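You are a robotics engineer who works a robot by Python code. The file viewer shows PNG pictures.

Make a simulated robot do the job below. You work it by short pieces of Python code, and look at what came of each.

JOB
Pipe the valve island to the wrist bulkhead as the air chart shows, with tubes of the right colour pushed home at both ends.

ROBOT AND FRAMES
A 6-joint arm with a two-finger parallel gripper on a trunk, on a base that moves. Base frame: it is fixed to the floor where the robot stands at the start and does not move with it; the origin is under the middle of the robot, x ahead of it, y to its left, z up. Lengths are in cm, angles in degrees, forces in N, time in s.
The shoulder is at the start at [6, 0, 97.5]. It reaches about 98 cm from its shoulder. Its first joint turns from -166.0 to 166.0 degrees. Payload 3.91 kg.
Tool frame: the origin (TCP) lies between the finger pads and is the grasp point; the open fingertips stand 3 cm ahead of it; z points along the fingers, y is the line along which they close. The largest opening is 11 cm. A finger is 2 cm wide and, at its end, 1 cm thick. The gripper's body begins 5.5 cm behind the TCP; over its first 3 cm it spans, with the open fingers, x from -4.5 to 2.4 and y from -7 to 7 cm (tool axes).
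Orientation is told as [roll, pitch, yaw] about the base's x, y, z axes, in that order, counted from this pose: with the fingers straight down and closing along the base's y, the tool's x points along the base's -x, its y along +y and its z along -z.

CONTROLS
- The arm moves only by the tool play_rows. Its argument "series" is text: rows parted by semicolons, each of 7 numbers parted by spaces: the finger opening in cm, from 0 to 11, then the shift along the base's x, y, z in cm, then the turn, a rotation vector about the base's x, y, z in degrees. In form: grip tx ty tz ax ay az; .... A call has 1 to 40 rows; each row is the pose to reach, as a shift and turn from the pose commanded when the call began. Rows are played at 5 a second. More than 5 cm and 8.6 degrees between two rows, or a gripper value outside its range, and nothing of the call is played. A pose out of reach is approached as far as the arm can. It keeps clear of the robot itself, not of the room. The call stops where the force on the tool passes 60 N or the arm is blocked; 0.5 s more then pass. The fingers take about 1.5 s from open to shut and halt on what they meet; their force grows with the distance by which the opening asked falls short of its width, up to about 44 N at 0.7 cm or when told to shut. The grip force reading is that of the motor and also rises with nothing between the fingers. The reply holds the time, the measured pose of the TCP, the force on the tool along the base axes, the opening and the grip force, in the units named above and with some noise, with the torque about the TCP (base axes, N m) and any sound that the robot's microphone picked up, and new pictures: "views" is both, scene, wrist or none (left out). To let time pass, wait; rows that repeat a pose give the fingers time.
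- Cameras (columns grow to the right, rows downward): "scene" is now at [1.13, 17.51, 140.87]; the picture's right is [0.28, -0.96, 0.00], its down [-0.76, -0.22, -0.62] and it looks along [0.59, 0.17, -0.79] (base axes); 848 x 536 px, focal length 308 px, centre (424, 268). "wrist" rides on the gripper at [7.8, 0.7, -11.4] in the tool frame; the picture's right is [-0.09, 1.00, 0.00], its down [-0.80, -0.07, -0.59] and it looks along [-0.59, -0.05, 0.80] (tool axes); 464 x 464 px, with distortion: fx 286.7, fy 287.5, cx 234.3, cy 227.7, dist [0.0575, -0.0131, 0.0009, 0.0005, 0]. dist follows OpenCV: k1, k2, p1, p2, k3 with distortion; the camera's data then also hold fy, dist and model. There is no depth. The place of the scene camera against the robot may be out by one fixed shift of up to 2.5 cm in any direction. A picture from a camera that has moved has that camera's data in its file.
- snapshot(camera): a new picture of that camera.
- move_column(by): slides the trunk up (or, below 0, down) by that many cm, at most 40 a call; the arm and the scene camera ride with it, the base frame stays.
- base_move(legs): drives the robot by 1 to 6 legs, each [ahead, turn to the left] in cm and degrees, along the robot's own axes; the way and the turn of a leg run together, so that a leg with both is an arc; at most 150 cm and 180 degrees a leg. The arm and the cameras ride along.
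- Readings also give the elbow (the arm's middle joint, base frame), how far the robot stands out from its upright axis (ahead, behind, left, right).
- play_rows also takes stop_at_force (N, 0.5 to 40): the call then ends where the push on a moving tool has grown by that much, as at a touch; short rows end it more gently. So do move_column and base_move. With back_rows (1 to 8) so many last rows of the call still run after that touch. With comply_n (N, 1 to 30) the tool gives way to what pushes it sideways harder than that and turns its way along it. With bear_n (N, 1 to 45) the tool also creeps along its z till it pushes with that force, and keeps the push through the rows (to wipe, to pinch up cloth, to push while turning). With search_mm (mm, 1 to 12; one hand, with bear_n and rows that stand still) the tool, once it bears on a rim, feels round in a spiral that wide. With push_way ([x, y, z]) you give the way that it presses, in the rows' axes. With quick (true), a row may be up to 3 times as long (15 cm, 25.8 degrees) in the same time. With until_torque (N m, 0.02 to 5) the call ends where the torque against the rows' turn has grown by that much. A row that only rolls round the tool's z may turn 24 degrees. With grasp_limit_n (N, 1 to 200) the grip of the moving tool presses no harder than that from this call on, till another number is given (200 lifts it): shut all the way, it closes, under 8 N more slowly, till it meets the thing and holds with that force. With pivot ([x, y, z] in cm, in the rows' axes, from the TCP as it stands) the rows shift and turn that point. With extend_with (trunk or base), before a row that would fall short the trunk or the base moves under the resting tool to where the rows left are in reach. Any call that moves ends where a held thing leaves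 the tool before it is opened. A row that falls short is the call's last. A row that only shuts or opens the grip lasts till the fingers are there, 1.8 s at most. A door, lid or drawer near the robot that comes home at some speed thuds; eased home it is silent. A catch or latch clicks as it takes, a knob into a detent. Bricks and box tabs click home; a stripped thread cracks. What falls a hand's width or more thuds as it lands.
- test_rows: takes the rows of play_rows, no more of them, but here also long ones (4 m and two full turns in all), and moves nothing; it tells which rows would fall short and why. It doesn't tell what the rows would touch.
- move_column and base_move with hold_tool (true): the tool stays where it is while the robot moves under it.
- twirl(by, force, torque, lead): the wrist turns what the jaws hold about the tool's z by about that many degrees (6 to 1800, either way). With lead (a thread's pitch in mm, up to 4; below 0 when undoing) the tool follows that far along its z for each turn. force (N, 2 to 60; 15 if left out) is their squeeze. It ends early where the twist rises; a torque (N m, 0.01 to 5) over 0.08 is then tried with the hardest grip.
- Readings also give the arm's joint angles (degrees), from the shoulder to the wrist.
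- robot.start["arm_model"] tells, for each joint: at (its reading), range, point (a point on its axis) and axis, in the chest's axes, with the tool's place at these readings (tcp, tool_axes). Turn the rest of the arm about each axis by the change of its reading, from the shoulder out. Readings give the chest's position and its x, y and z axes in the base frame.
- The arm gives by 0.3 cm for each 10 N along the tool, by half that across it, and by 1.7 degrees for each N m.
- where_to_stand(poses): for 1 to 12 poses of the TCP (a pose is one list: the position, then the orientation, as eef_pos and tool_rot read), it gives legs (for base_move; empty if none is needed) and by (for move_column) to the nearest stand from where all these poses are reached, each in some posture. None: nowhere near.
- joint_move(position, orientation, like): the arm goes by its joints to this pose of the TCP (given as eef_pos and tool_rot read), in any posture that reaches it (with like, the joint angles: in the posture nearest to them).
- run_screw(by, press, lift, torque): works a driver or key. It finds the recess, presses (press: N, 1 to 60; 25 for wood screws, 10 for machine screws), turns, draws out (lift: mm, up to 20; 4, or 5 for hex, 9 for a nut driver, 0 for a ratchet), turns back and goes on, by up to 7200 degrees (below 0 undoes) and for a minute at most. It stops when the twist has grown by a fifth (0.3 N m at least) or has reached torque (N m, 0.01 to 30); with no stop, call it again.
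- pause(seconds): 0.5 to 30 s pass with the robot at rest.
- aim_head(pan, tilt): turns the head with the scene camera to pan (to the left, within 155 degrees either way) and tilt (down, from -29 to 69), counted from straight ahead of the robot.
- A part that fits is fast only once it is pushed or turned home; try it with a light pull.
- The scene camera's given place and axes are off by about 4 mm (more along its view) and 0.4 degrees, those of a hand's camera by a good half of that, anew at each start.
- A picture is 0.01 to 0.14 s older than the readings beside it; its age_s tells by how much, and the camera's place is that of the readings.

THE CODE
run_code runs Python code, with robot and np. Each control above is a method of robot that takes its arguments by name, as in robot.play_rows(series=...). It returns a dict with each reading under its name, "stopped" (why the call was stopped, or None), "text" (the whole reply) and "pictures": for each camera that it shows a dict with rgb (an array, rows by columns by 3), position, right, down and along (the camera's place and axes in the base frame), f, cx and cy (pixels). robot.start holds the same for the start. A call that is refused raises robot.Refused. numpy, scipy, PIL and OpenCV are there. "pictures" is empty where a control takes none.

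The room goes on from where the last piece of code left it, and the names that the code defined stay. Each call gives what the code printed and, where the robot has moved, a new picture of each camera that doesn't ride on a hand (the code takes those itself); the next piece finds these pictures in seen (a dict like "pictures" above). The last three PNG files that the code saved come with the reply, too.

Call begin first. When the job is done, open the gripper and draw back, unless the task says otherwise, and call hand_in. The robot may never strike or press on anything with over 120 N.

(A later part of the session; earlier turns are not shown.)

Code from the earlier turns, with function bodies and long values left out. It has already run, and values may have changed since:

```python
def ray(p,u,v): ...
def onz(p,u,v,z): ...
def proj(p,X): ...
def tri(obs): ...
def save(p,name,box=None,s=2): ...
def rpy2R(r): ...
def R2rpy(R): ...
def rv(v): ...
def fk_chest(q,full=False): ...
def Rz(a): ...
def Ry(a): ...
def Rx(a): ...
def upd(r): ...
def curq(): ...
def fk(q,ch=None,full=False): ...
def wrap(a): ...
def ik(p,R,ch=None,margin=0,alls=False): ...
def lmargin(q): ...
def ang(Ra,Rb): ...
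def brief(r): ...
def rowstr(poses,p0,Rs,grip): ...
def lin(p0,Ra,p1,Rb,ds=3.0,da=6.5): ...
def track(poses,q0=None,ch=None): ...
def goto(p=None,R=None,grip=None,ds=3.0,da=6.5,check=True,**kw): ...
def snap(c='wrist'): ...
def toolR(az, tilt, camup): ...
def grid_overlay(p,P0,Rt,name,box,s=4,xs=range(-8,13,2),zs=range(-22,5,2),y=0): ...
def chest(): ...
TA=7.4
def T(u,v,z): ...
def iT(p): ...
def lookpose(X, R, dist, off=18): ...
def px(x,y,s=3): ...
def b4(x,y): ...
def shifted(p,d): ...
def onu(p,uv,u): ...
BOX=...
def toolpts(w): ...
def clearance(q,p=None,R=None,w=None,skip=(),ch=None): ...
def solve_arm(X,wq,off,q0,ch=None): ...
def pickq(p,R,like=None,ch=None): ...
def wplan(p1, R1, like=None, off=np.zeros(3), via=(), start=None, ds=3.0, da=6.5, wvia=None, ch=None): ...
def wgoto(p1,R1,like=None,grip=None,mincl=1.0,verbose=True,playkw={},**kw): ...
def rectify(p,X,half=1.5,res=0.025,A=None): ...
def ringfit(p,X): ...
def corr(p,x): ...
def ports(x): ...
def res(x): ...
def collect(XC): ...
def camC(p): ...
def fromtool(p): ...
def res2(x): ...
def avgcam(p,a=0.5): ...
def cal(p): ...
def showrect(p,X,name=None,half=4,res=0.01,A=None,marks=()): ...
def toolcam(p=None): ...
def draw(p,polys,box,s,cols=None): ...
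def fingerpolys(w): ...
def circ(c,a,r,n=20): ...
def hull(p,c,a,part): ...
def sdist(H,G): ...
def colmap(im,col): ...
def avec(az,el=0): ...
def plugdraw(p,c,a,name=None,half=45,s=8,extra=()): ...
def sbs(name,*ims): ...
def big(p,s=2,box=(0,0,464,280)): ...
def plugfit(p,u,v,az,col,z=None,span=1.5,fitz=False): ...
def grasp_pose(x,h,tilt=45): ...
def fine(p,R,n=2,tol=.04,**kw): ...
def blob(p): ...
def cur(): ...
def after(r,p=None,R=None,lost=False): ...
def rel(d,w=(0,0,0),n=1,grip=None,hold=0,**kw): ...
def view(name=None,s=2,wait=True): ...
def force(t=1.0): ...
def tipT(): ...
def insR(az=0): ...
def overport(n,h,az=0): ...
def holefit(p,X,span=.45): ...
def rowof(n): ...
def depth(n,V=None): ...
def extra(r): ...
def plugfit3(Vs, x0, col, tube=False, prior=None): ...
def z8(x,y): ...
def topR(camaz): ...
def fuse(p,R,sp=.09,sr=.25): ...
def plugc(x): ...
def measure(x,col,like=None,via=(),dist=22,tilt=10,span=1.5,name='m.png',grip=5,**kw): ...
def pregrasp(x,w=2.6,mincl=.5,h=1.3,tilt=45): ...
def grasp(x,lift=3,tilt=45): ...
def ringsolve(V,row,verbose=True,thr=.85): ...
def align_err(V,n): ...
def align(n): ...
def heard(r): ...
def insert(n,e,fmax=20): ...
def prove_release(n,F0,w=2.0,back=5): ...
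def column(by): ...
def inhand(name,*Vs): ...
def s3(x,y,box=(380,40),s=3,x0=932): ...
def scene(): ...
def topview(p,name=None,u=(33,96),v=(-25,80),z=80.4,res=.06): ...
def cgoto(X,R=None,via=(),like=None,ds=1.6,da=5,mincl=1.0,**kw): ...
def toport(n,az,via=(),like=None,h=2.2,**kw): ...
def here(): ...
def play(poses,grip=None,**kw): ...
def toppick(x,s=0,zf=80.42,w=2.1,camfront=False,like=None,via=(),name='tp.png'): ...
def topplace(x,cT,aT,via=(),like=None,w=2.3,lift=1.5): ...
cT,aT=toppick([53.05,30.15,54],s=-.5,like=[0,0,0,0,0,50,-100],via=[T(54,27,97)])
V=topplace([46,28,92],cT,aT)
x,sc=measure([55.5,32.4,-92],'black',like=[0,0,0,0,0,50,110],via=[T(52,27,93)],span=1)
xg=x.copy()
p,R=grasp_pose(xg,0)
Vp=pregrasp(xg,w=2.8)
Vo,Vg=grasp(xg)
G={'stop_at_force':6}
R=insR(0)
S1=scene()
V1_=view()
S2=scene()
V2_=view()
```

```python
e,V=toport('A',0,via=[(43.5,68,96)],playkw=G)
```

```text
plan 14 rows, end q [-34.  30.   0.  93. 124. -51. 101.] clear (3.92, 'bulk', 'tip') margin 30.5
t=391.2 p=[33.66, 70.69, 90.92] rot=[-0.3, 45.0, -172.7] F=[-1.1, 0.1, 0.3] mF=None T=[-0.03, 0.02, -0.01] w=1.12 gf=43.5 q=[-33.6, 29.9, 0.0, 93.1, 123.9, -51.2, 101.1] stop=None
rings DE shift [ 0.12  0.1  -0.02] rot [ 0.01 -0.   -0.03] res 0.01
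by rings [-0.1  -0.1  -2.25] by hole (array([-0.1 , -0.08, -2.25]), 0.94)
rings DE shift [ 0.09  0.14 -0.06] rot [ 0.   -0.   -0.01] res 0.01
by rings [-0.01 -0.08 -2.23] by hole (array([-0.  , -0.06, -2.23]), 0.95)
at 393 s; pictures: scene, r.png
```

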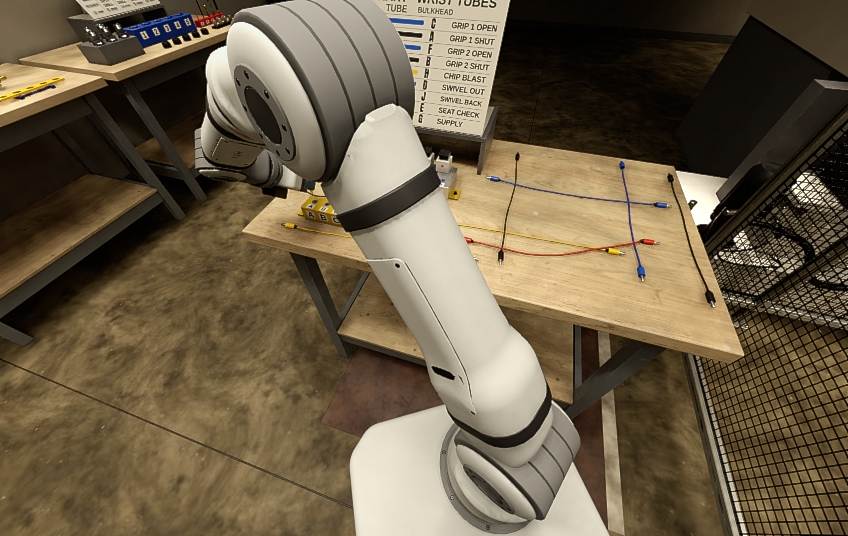

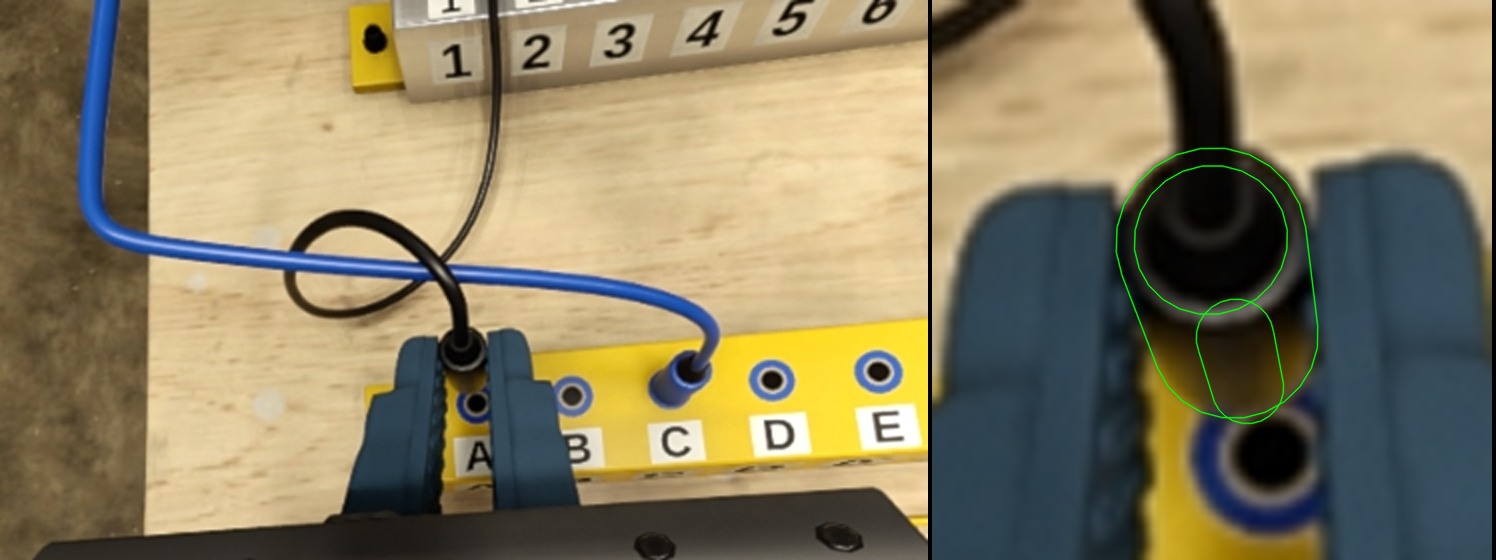

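```python
ok,F0=insert('A',e,fmax=18);print(ok)
if ok:
    prove_release('A',F0,back=5)
    V=view();h=here()
    cgoto((33,58,102),via=[(h[0]-5,h[1],h[2]+6)],ds=2,playkw=G);V2_=view()
    sbs('r.png',big(V),big(V2_))
```

```text
0.10:[0.2, -0.1, -0.2] | -0.05:[0.0, -0.1, -0.3] | -0.20:[1.2, 1.4, 1.1] | -0.35:[0.3, 2.6, 1.9] | -0.50:[0.5, 1.3, 3.2] | -0.65:[0.2, 0.2, 4.9] | -0.80:[0.6, -0.1, 3.4] | -1.02:[-1.5, -0.4, 6.4] d=0.87 | -1.24:[0.5, -0.2, 7.8] d=0.94 | -1.46:[0.5, -0.2, 11.0] d=1.06 | -1.68:[0.1, -0.7, 12.3] d=1.25 heard: snap | -1.90:[0.6, 0.0, 10.6] d=1.49 | -2.12:[1.4, -0.3, 14.9] d=1.50 | -2.34:[1.5, 1.6, 18.4]
True
pull [-0.99 -0.91 -5.04] depth [ 0.04 -0.03  1.45] []
rest [-3.08 -1.98 -0.68]
back [-0.3, -0.6, -0.1] None []
plan 10 rows, end q [-43.   8.   0. 103. 131. -65.  96.] clear (5.65, 'bulk', 'tip') margin 33.0
at 422 s; pictures: scene, r.png
```

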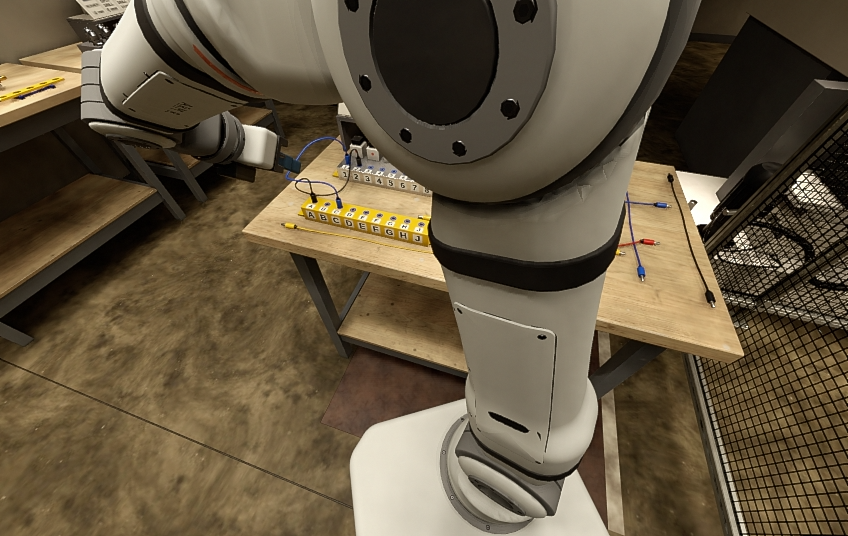

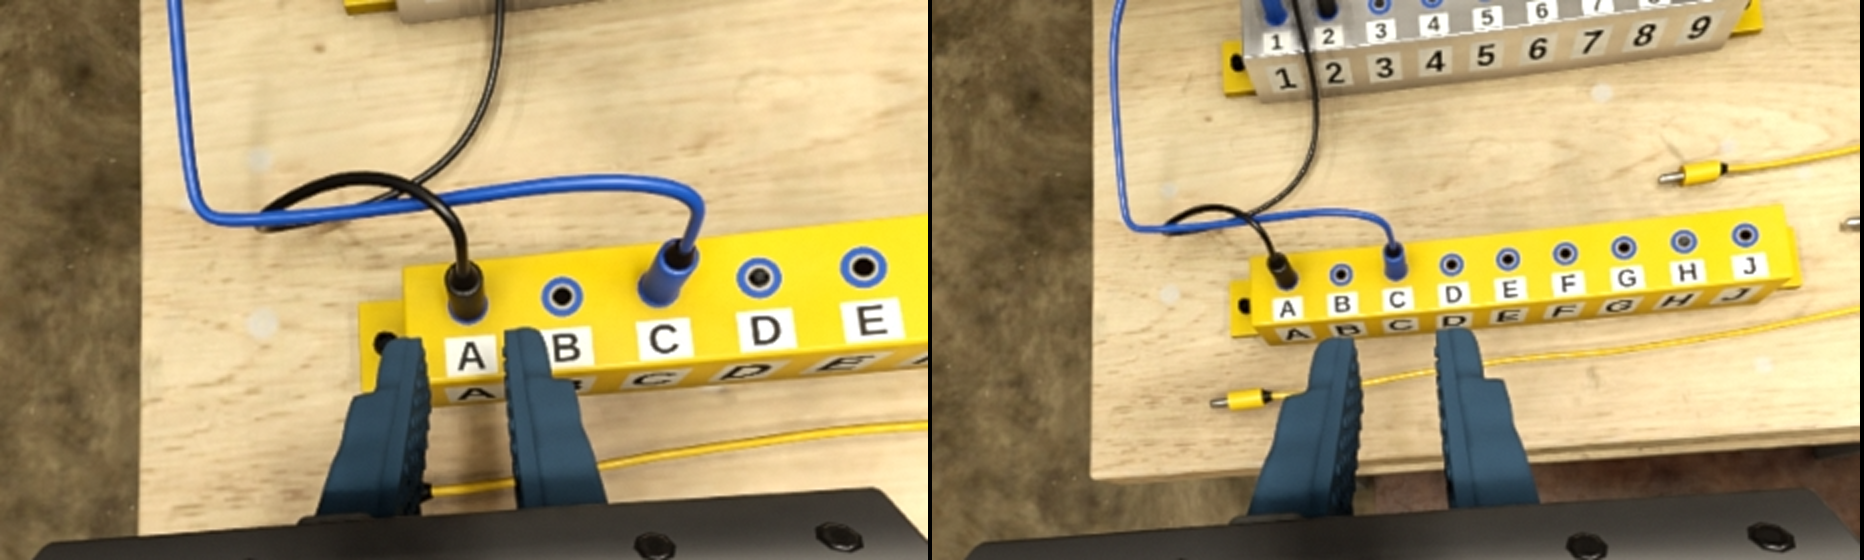

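```python
R=toolR(TA,5,False);p=lookpose(T(66,-8,80.5),R,30,off=18)
wgoto(p,R,like=[0,0,0,0,0,70,0],via=[T(40,42,108),T(52,20,108)],wvia=[[90,10,80]],grip=11);V=view()
topview(V,'t.png',u=(48,82),v=(-25,15),z=80.4,res=.03)
```

```text
plan 42 rows, end q [ 54.  29.   0.  74.   2.  72. -22.] clear (14.3, 'table', 'tip') margin 12.3
at 432 s; pictures: scene, t.png
```

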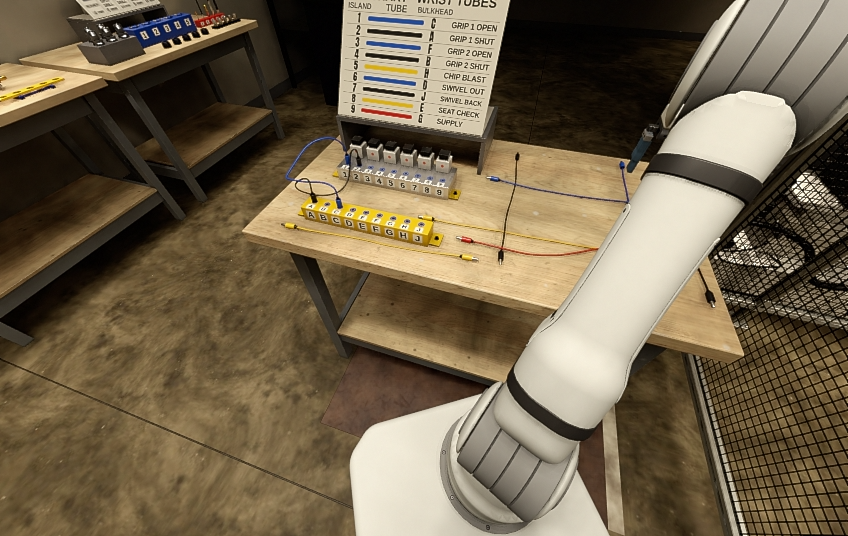

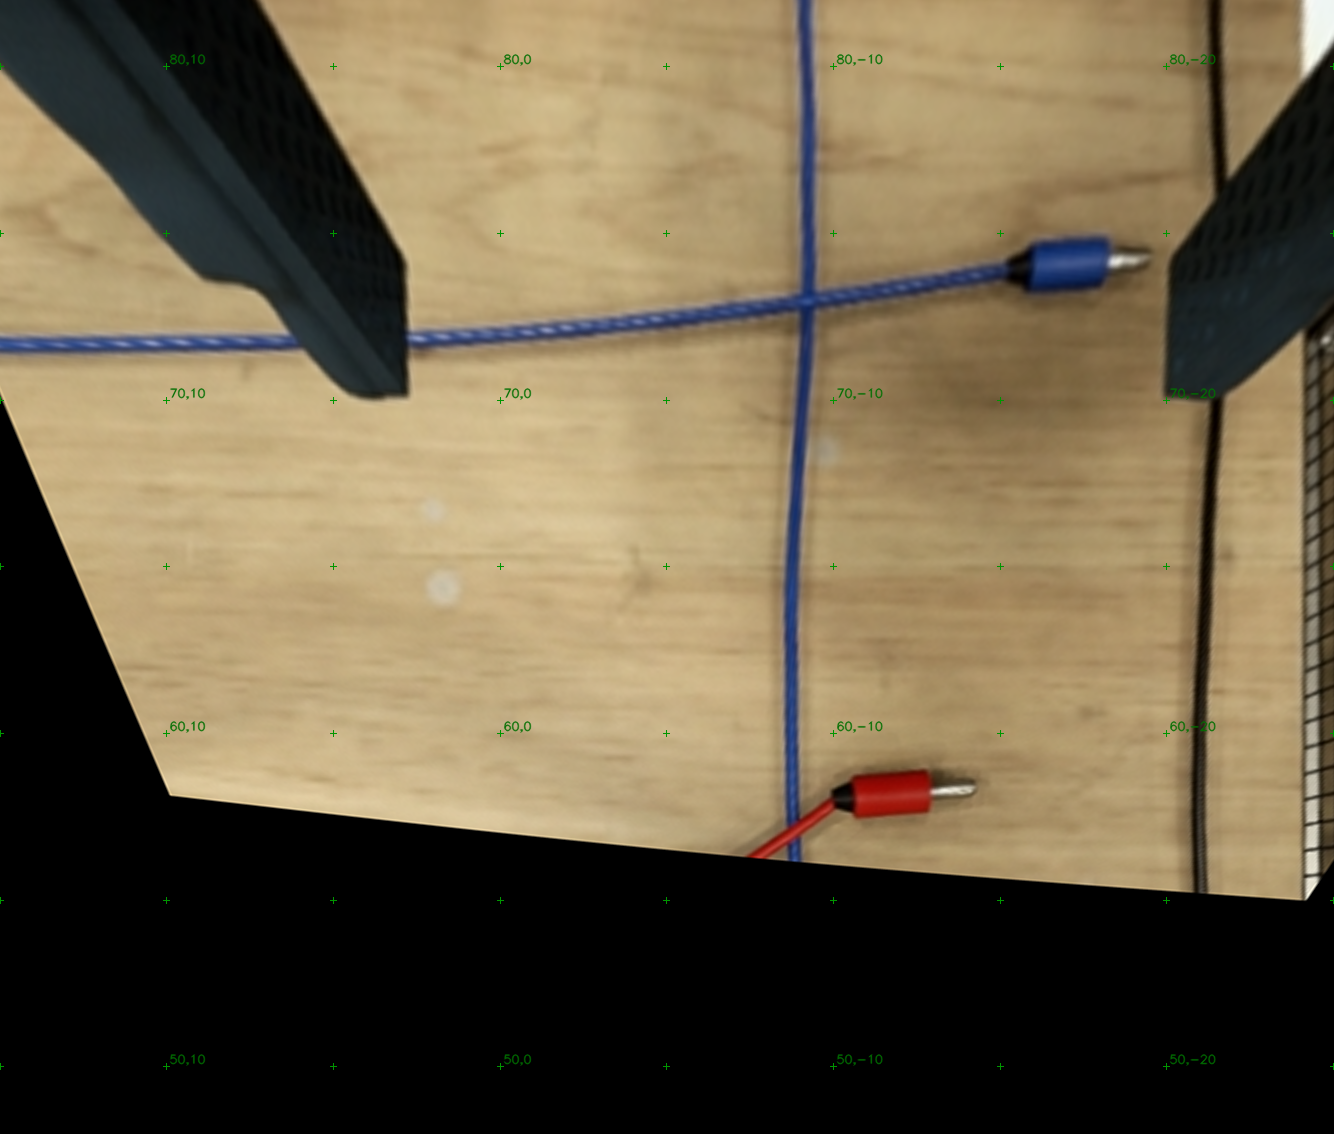

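```python
x,sc=measure([74.1,-17.1,-86],'blue',like=[0,0,0,0,0,50,90],span=1)
assert sc>.85
Vp=pregrasp(x);Vo,Vg=grasp(x)
sbs('p.png',big(Vp),big(Vg));inhand('r.png',Vo,Vg)
```

```text
plan 14 rows, end q [54. 58.  0. 34. -9. 84. 66.] clear (6.61, 'table', 'tip') margin 31.2
fit [ 73.9  -16.71 -85.64] 0.93
plan 7 rows, end q [ 45.  51.   0.  65. -51.  61.  99.] clear (1.3, 'table', 'tip') margin 34.4
touch at -0.15 F 2.7
width 1.15 gf 44.6 F [-0.08, 0.48, 0.85]
in hand [0.06 0.1  2.92] [-0.71  0.    0.71] s 0.61
width 1.15 ['stops so far: 1, the hardest at 64 N']
at 447 s; pictures: scene, m.png, p.png, r.png
```

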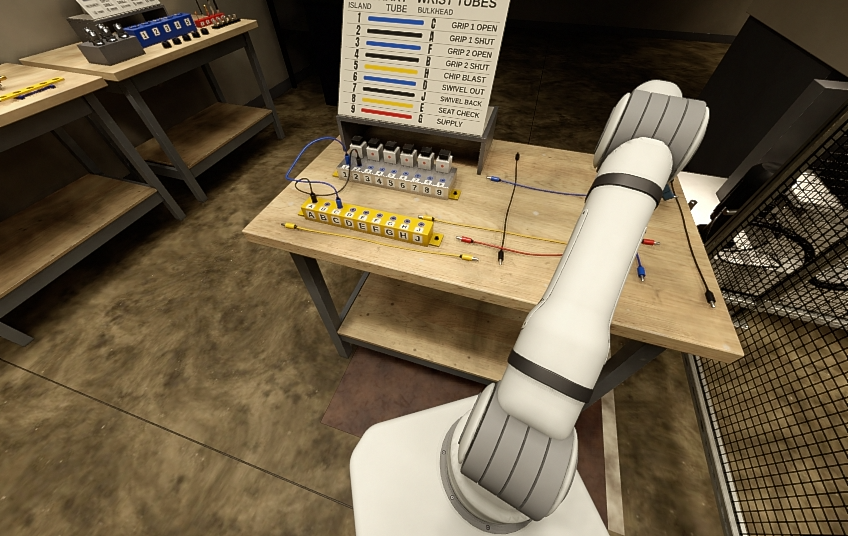

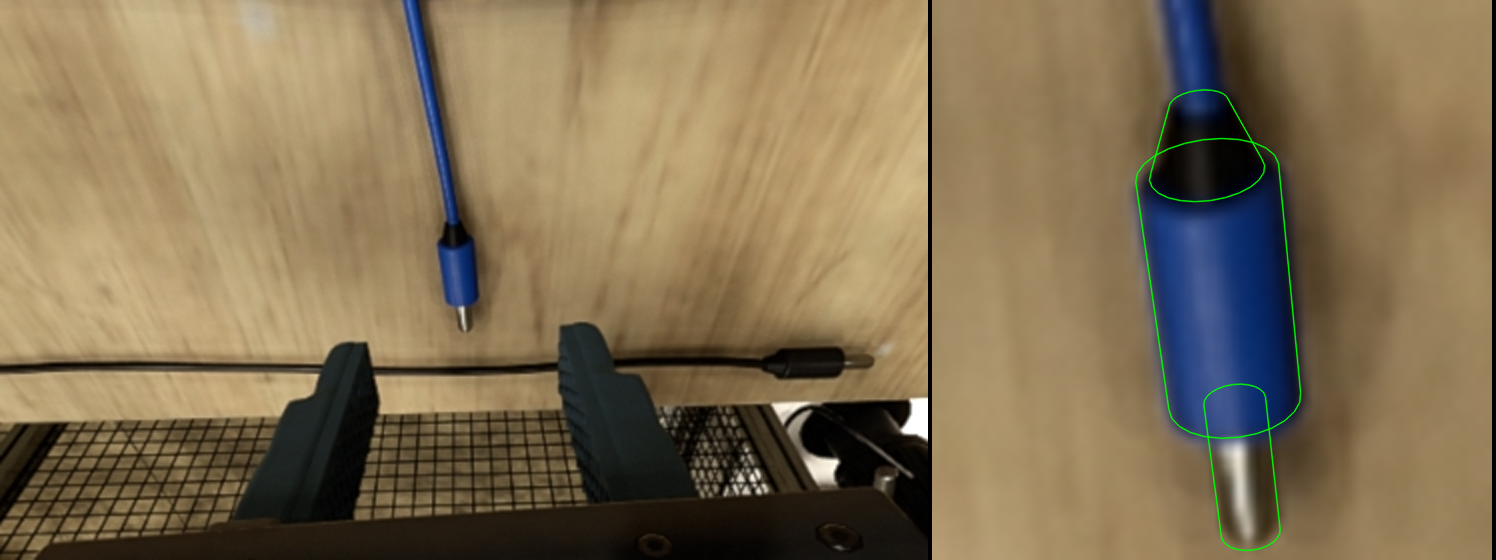

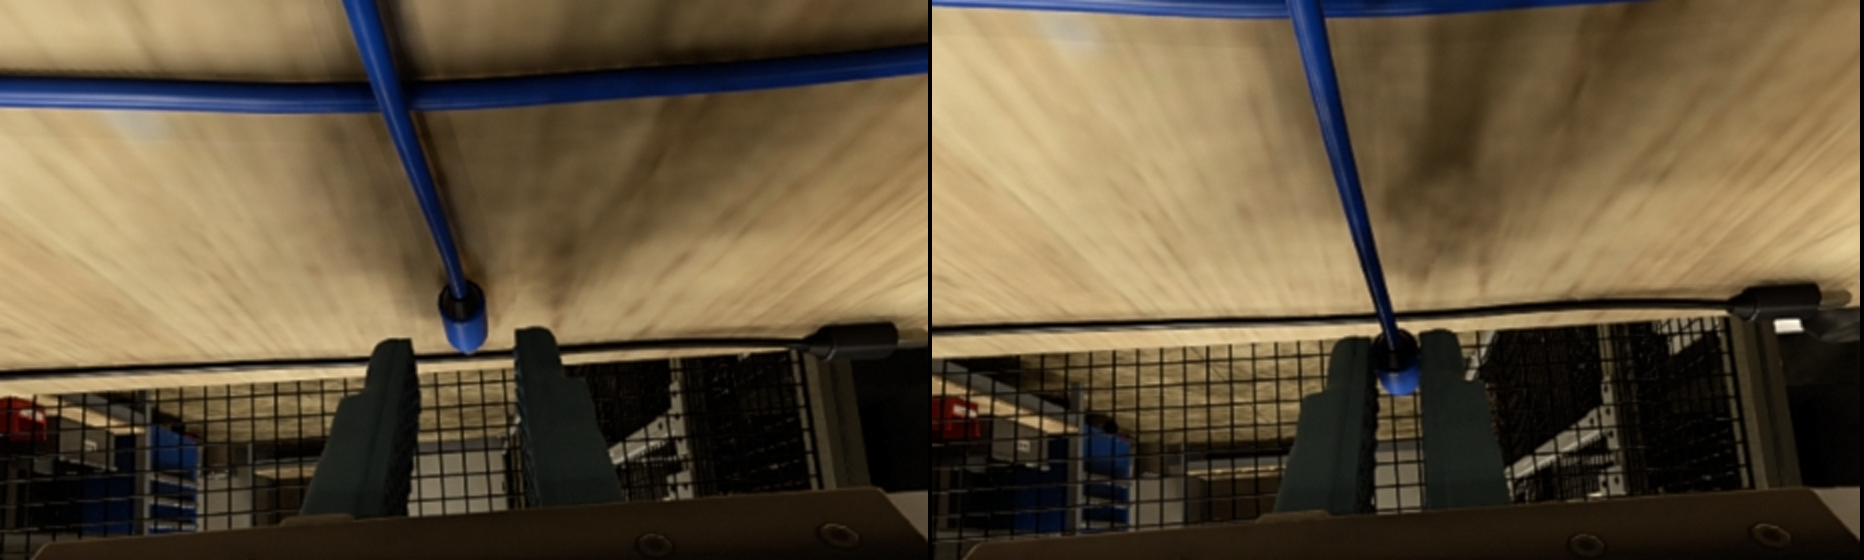

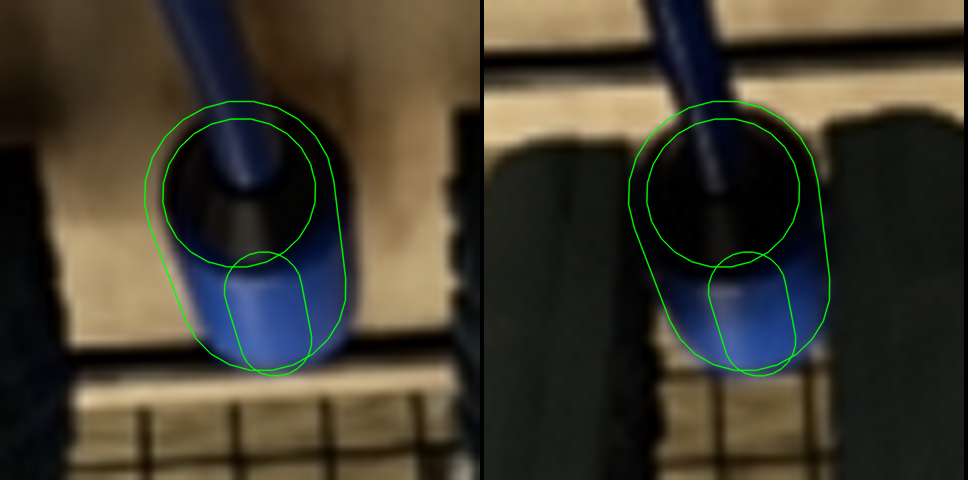

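```python
R=insR(55)
cgoto((58.5,20.5,120),R,via=[(73,-10,96),(71,3,107),(68,14,113),(65,19,119)],like=[0,0,0,0,50,60,110],ds=1.6,mincl=2)
upd(robot.pause(seconds=3));V=view();S=scene()
sbs('r.png',big(V),big(S,3,(380,40,640,300)))
```

```text
plan 40 rows, end q [ 42.   5.   0.  79.  41.  77. 113.] clear (4.19, 'table', 'tip') margin 38.4
at 459 s; pictures: scene, r.png
```

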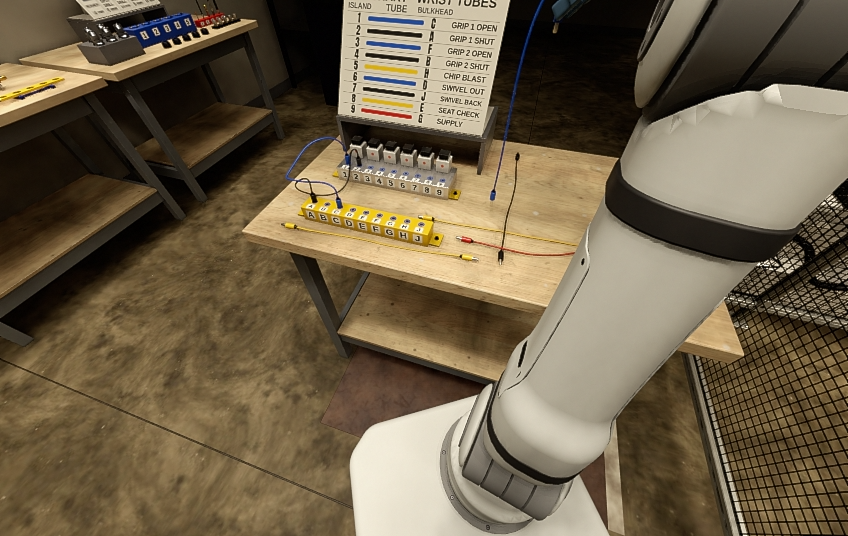

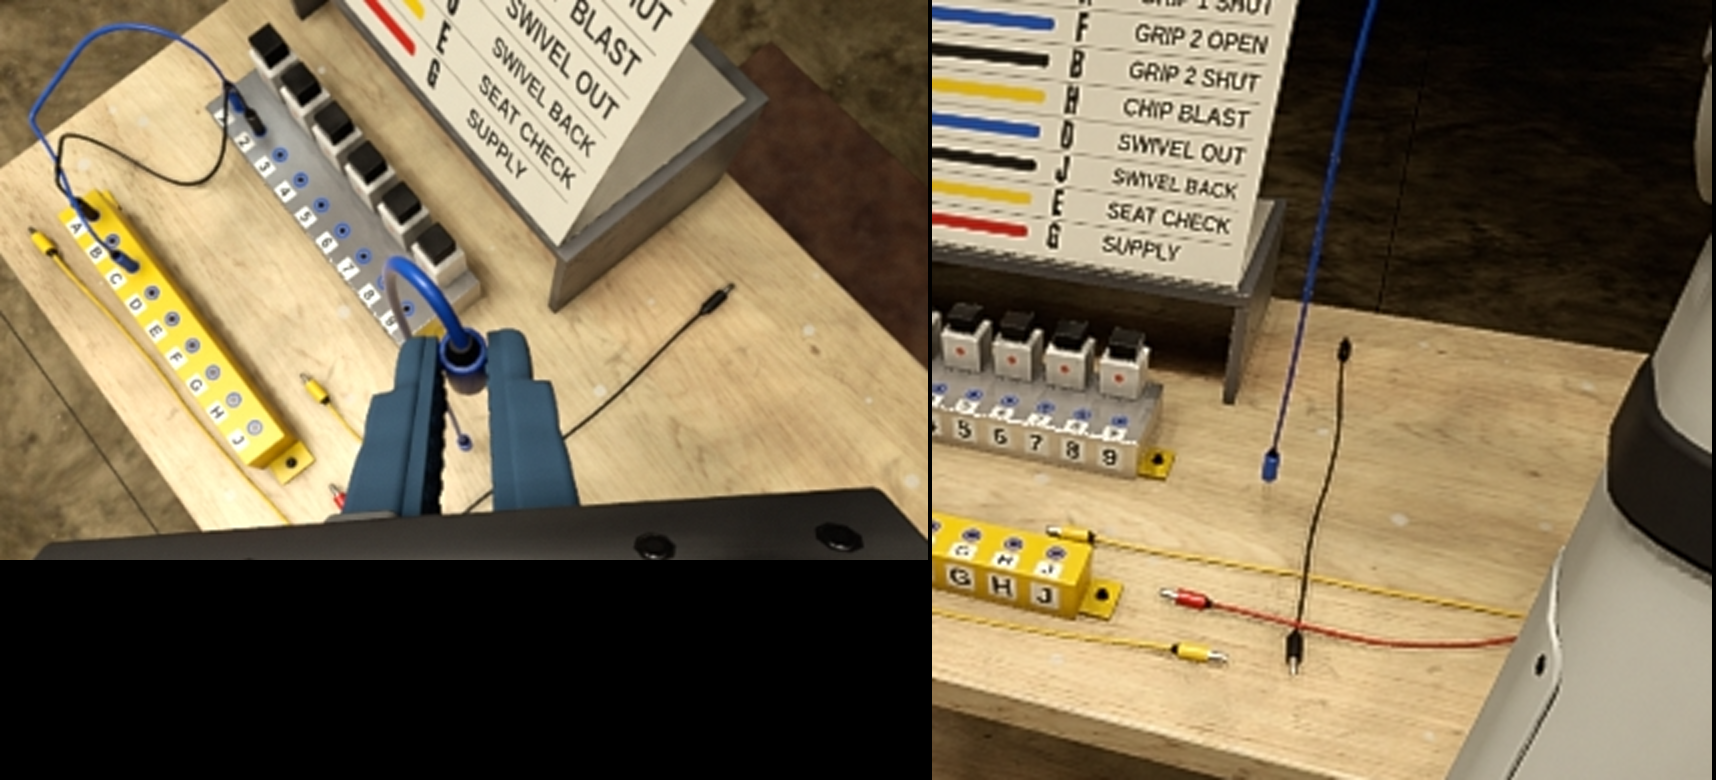

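```python
print(iT(tri([(S,*s3(1270,466)),(V,464/2,442/2)])[0]))
cgoto((54.5,32,113),via=[(58.5,21,117),(57.3,24.5,115)],ds=1)
cgoto((54,47,100),via=[(52,41,107)],ds=1.3);S3=scene()
e,V=toport('3',55,via=[(57,50,94),(61.5,54,90)],playkw=G)
save(S3,'s.png',box=(270,100,560,290),s=4)
```

```text
[58.72 24.85 85.08]
plan 16 rows, end q [ 26.  -2.   0.  98.  39.  57. 118.] clear (21.06, 'table', 'arm') margin 39.5
plan 16 rows, end q [  6.   7.   0. 109.  42.  30. 121.] clear (14.98, 'valves', 'tip') margin 38.4
plan 16 rows, end q [ -1.  31.   0.  92.  47.  21. 119.] clear (1.79, 'valves', 'tip') margin 38.9
t=475.7 p=[53.42, 64.69, 90.86] rot=[-0.1, 45.2, -117.7] F=[-0.1, 0.4, -0.1] mF=None T=[0.01, 0.01, 0.02] w=1.15 gf=43.6 q=[-0.6, 30.6, 0.0, 92.0, 47.6, 20.7, 118.8] stop=None
no rings
by rings [ 0.   -0.01 -2.25] by hole (array([ 0.1 , -0.05, -2.25]), 0.93)
no rings
by rings [-0.07  0.06 -2.25] by hole (array([-0.05,  0.04, -2.25]), 0.94)
no rings
by rings [-0.02  0.01 -2.25] by hole (array([ 0.07, -0.03, -2.25]), 0.94)
at 478 s; pictures: scene, r.png, s.png
```

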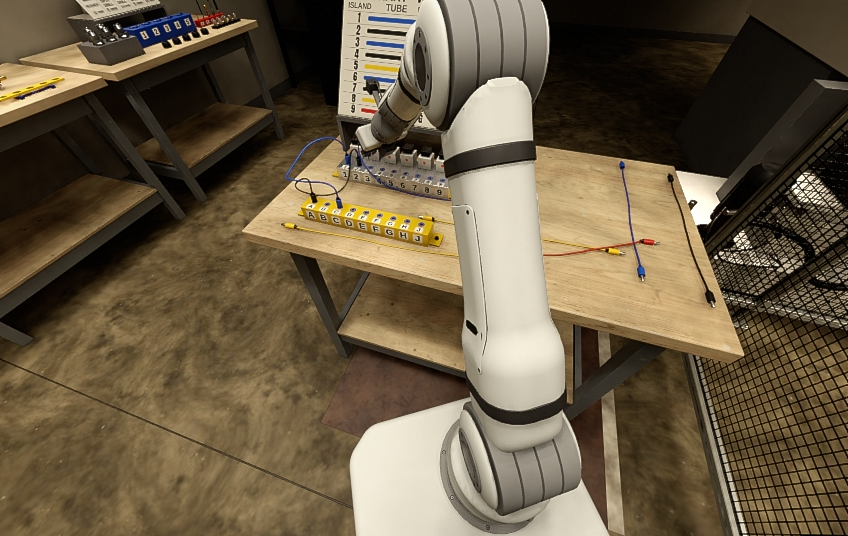

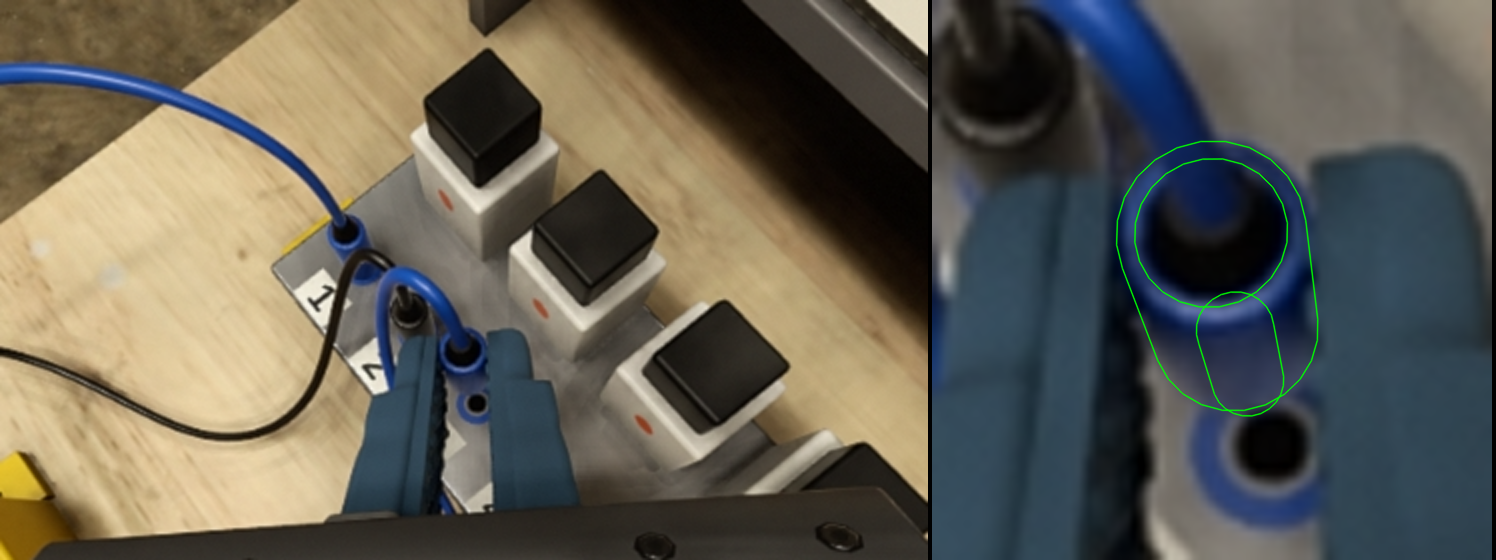

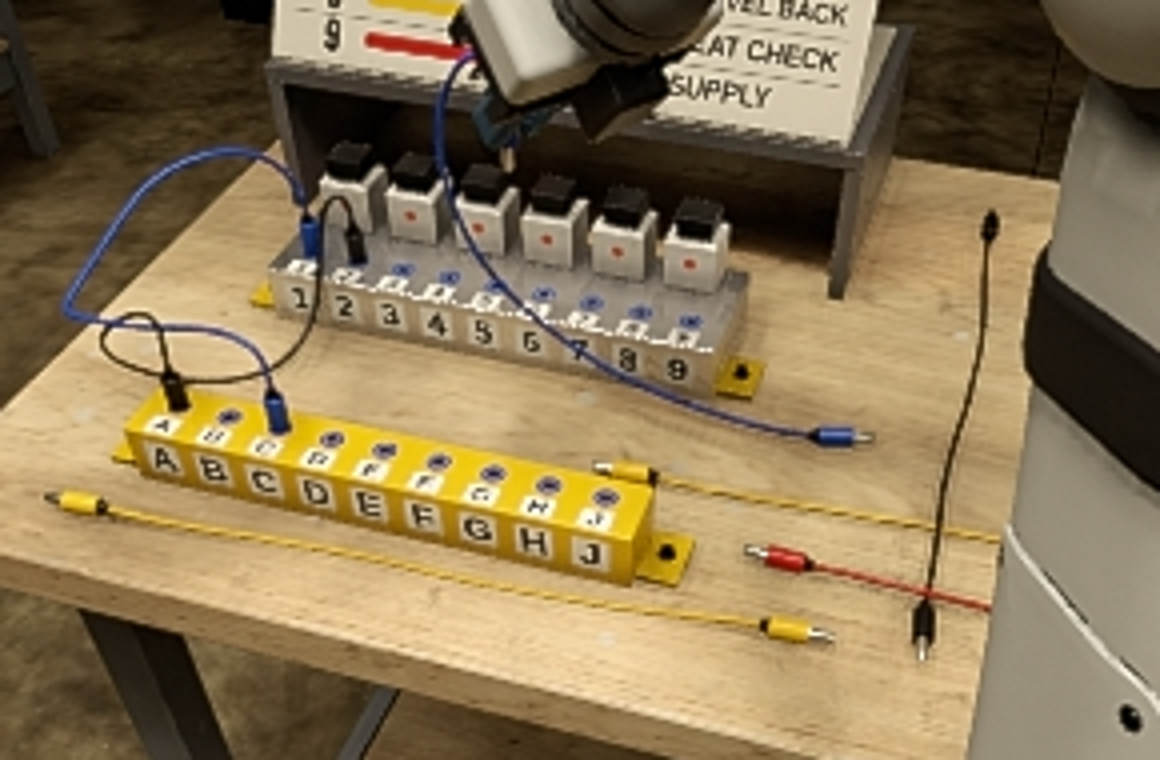

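```python
def align(n):
    for k in range(3):
        V=view();e1,e2,sc,Vs=align_err(V,n)
        e=e2 if sc>.85 and np.linalg.norm(e2-e1)<.3 else e1
        e=e*[.7,.7,1]
        if np.linalg.norm(e[:2])<.06 or k==2: break
        rel([e[0],e[1],0],hold=1)
    return e,V
ok,F0=insert('3',e*[.6,.6,1],fmax=18);print(ok)
if ok and prove_release('3',F0,back=4):
    V=view();h=here()
    cgoto((57,38,96),via=[(h[0]-.5,h[1]-10,h[2]+2)],ds=2,playkw={'stop_at_force':4});S=scene()
    sbs('r.png',big(V),big(S,3,(270,100,560,290)))
```

```text
0.10:[0.3, -0.1, 0.2] | -0.05:[-0.1, 0.4, 0.0] | -0.20:[-0.3, 0.7, 0.6] | -0.35:[-0.1, -0.2, 2.5] | -0.50:[0.9, 2.1, 3.3] | -0.65:[0.1, 0.3, 5.1] | -0.80:[-0.5, -0.4, 3.8] | -1.02:[-0.9, 0.3, 5.7] | -1.24:[-0.6, 0.2, 6.8] | -1.46:[-1.1, -0.7, 9.9] | -1.68:[-1.1, -0.2, 12.4] | -1.90:[-1.1, -0.1, 11.0] heard: snap | -2.12:[-1.2, 0.2, 12.2] | -2.34:[-1.0, 0.4, 16.3] | -2.56:[-1.3, 0.4, 20.4]
True
pull [-0.91 -1.13 -3.41] depth None []
rest [-1.04 -0.91  1.12]
back [0.3, 0.0, -0.5] None []
plan 11 rows, end q [ 19.   9.   0. 113.  55.  35.  99.] clear (2.63, 'valves', 'tip') margin 34.2
at 511 s; pictures: scene, r.png
```

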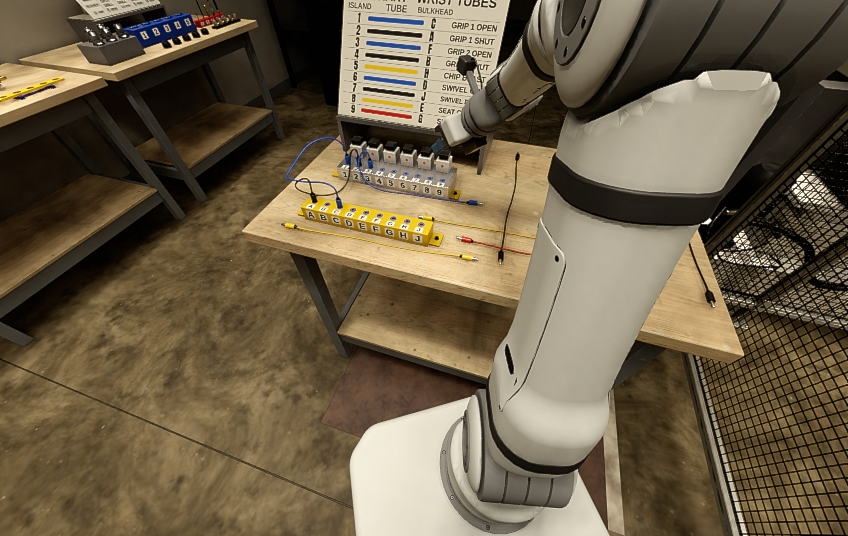

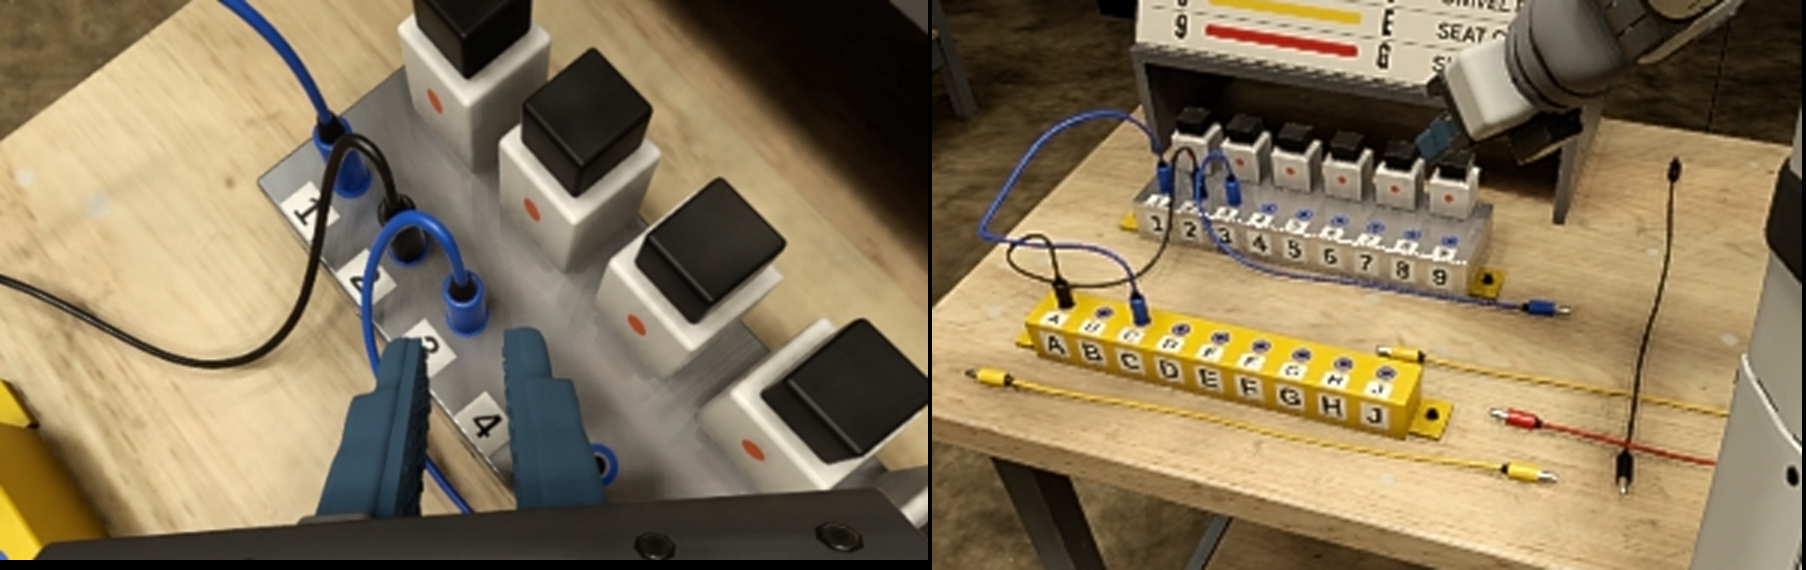

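```python
def guess(S,c,t,box=(270,100),s=3,x0=932):
    c=iT(onz(S,*s3(*c,box,s,x0),80.6));t=iT(onz(S,*s3(*t,box,s,x0),80.6));return np.array([c[0],c[1],np.degrees(np.arctan2(t[1]-c[1],t[0]-c[0]))])
x0=guess(S,(1541,307),(1571,312));print(x0)
x,sc=measure([x0[0],x0[1],-88],'blue',like=[0,0,0,0,0,50,110],via=[T(58,30,97)],span=1)
for az in(x[2],x[2]+5,x[2]+10):
    p,R=grasp_pose([x[0],x[1],az],0);print(az,clearance(pickq(p,R,[0,0,0,0,-40,70,140]),w=2.6,skip=('tip','fing')))
```

```text
[ 60.36  29.38 -87.66]
plan 11 rows, end q [ 12.  30.   0.  85. -10.  68. 112.] clear (4.93, 'valves', 'fing') margin 37.2
fit [ 60.16  29.46 -80.63] 0.93
-80.63082627890685 (-0.2, 'valves', 'body')
-75.63082627890685 (0.58, 'valves', 'body')
-70.63082627890685 (0.46, 'valves', 'body')
at 514 s; pictures: scene, m.png
```

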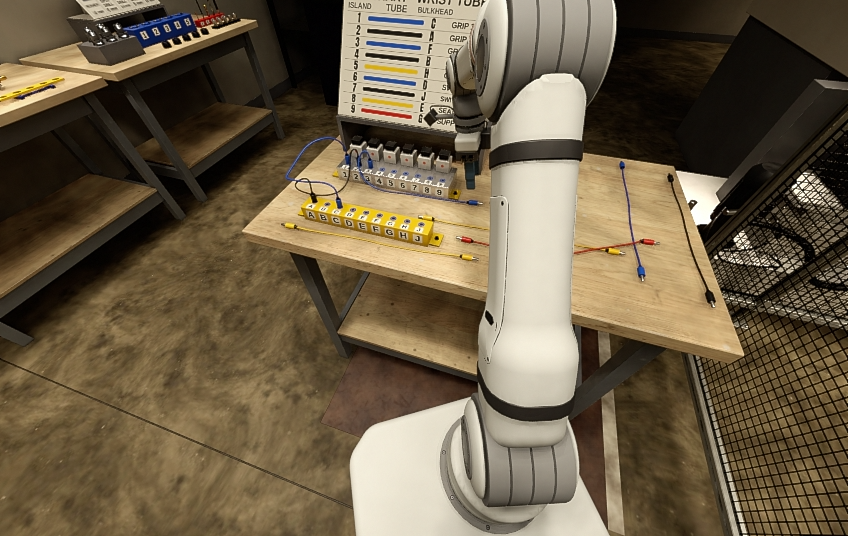

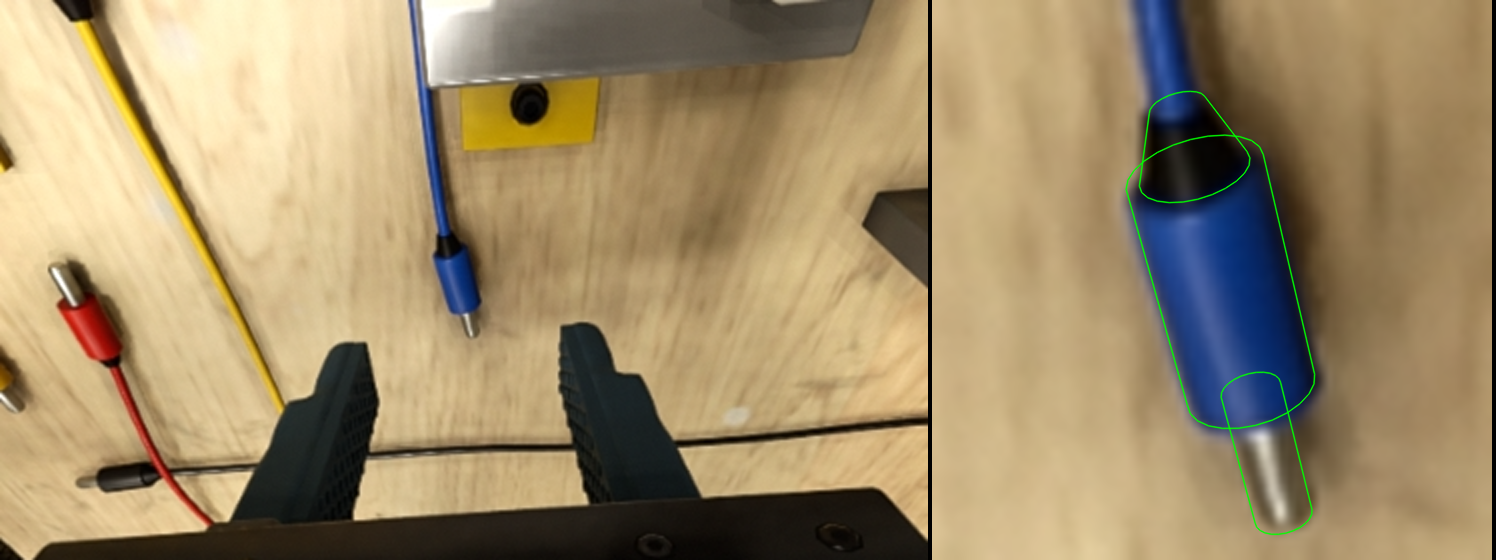

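```python
BOX['valves']=([65.8,37.3,84],[71,66.8,89.2])
xg=x.copy();xg[2]=-72
p,R=grasp_pose(xg,0);print(clearance(pickq(p,R,[0,0,0,0,-40,70,140]),w=2.6,skip=('tip','fing')))
Vp=pregrasp(xg,w=2.8)
Vo,Vg=grasp(xg)
sbs('p.png',big(Vp),big(Vg));inhand('r.png',Vo,Vg)
```

```text
(0.88, 'isl', 'body')
plan 7 rows, end q [  1.  37.   0.  91. -46.  72. 127.] clear (0.59, 'valves', 'body') margin 43.1
touch at -0.02 F 2.8
width 1.1 gf 43.8 F [0.14, 0.63, 0.85]
in hand [0.07 0.1  2.9 ] [-0.71  0.    0.71] s 0.58
width 1.1 ['stops so far: 1, the hardest at 64 N']
at 523 s; pictures: scene, p.png, r.png
```

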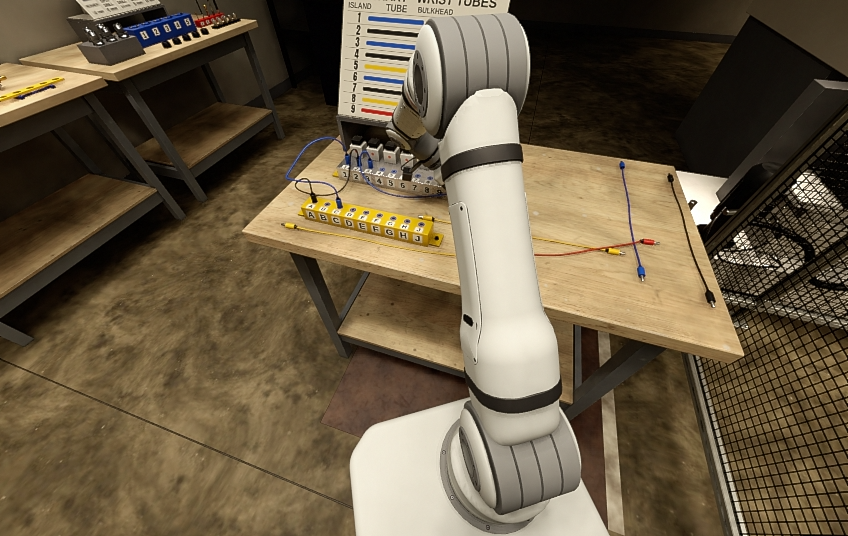

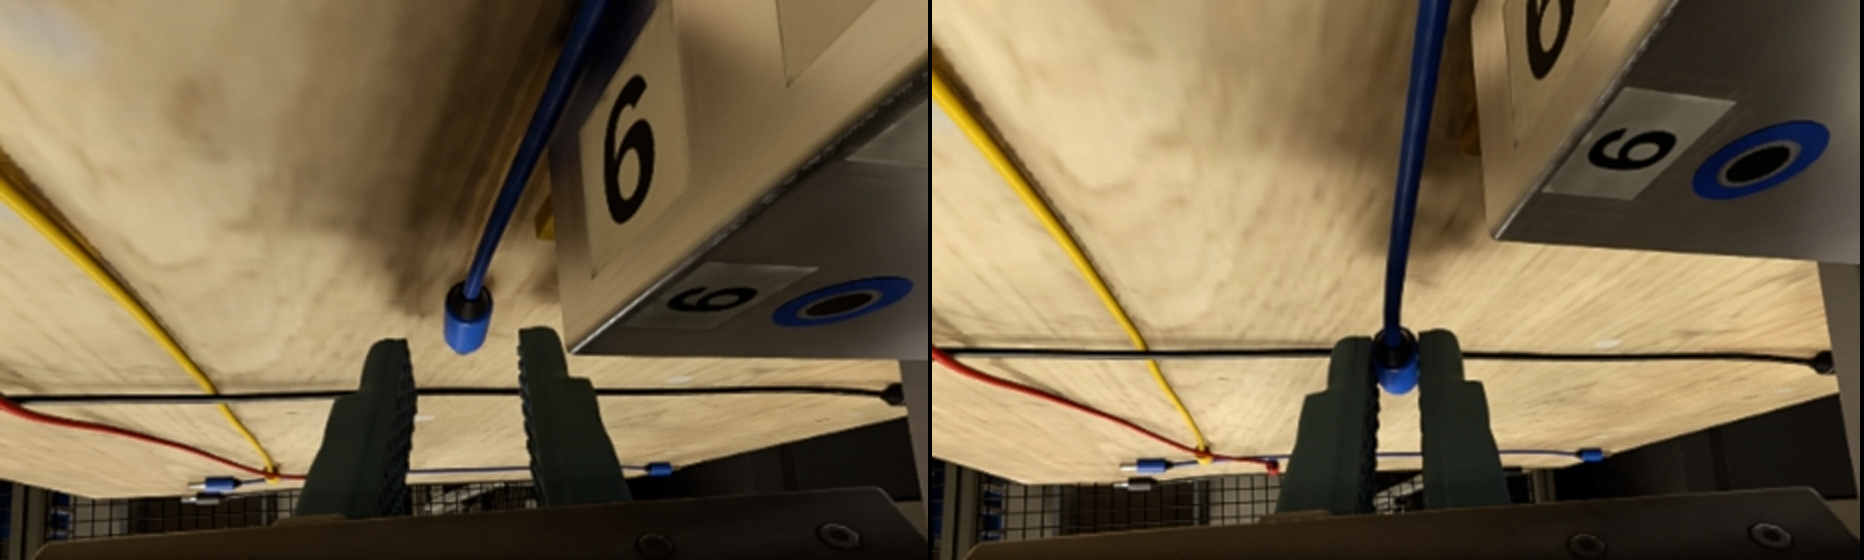

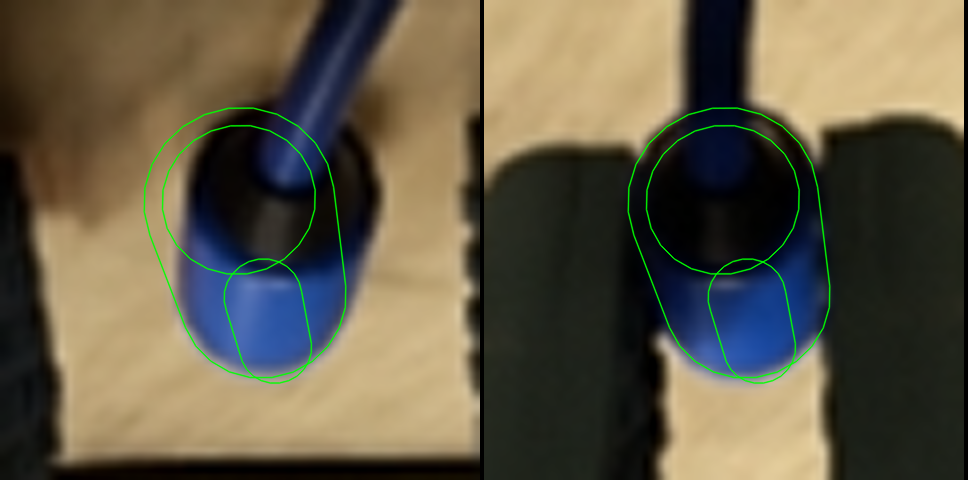

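```python
R=insR(0)
cgoto((42,48,97),R,via=[(59,29,92),(53,33,97),(46,40,98)],like=[0,0,0,0,110,-45,110],ds=2,playkw=G);V1_=view()
e,V=toport('F',0,via=[(42,51,93)],playkw=G);sbs('w.png',big(V1_))
```

```text
plan 35 rows, end q [-27.   3.   0. 118. 125. -48.  94.] clear (1.38, 'valves', 'body') margin 10.9
plan 8 rows, end q [-24.  12.   0. 121. 113. -40. 108.] clear (3.92, 'bulk', 'tip') margin 25.5
t=543.4 p=[35.77, 53.71, 90.68] rot=[-0.2, 45.0, -172.6] F=[0.0, -0.6, -0.7] mF=None T=[-0.02, 0.02, -0.03] w=1.1 gf=44.6 q=[-24.2, 11.5, 0.0, 122.0, 112.6, -39.8, 108.8] stop=None
rings BDHJ shift [-0.06  0.   -0.11] rot [-0.14  0.   -0.01] res 0.04
by rings [ 0.09  0.03 -2.07] by hole (array([ 0.07,  0.02, -2.07]), 0.9)
at 544 s; pictures: scene, r.png, w.png
```

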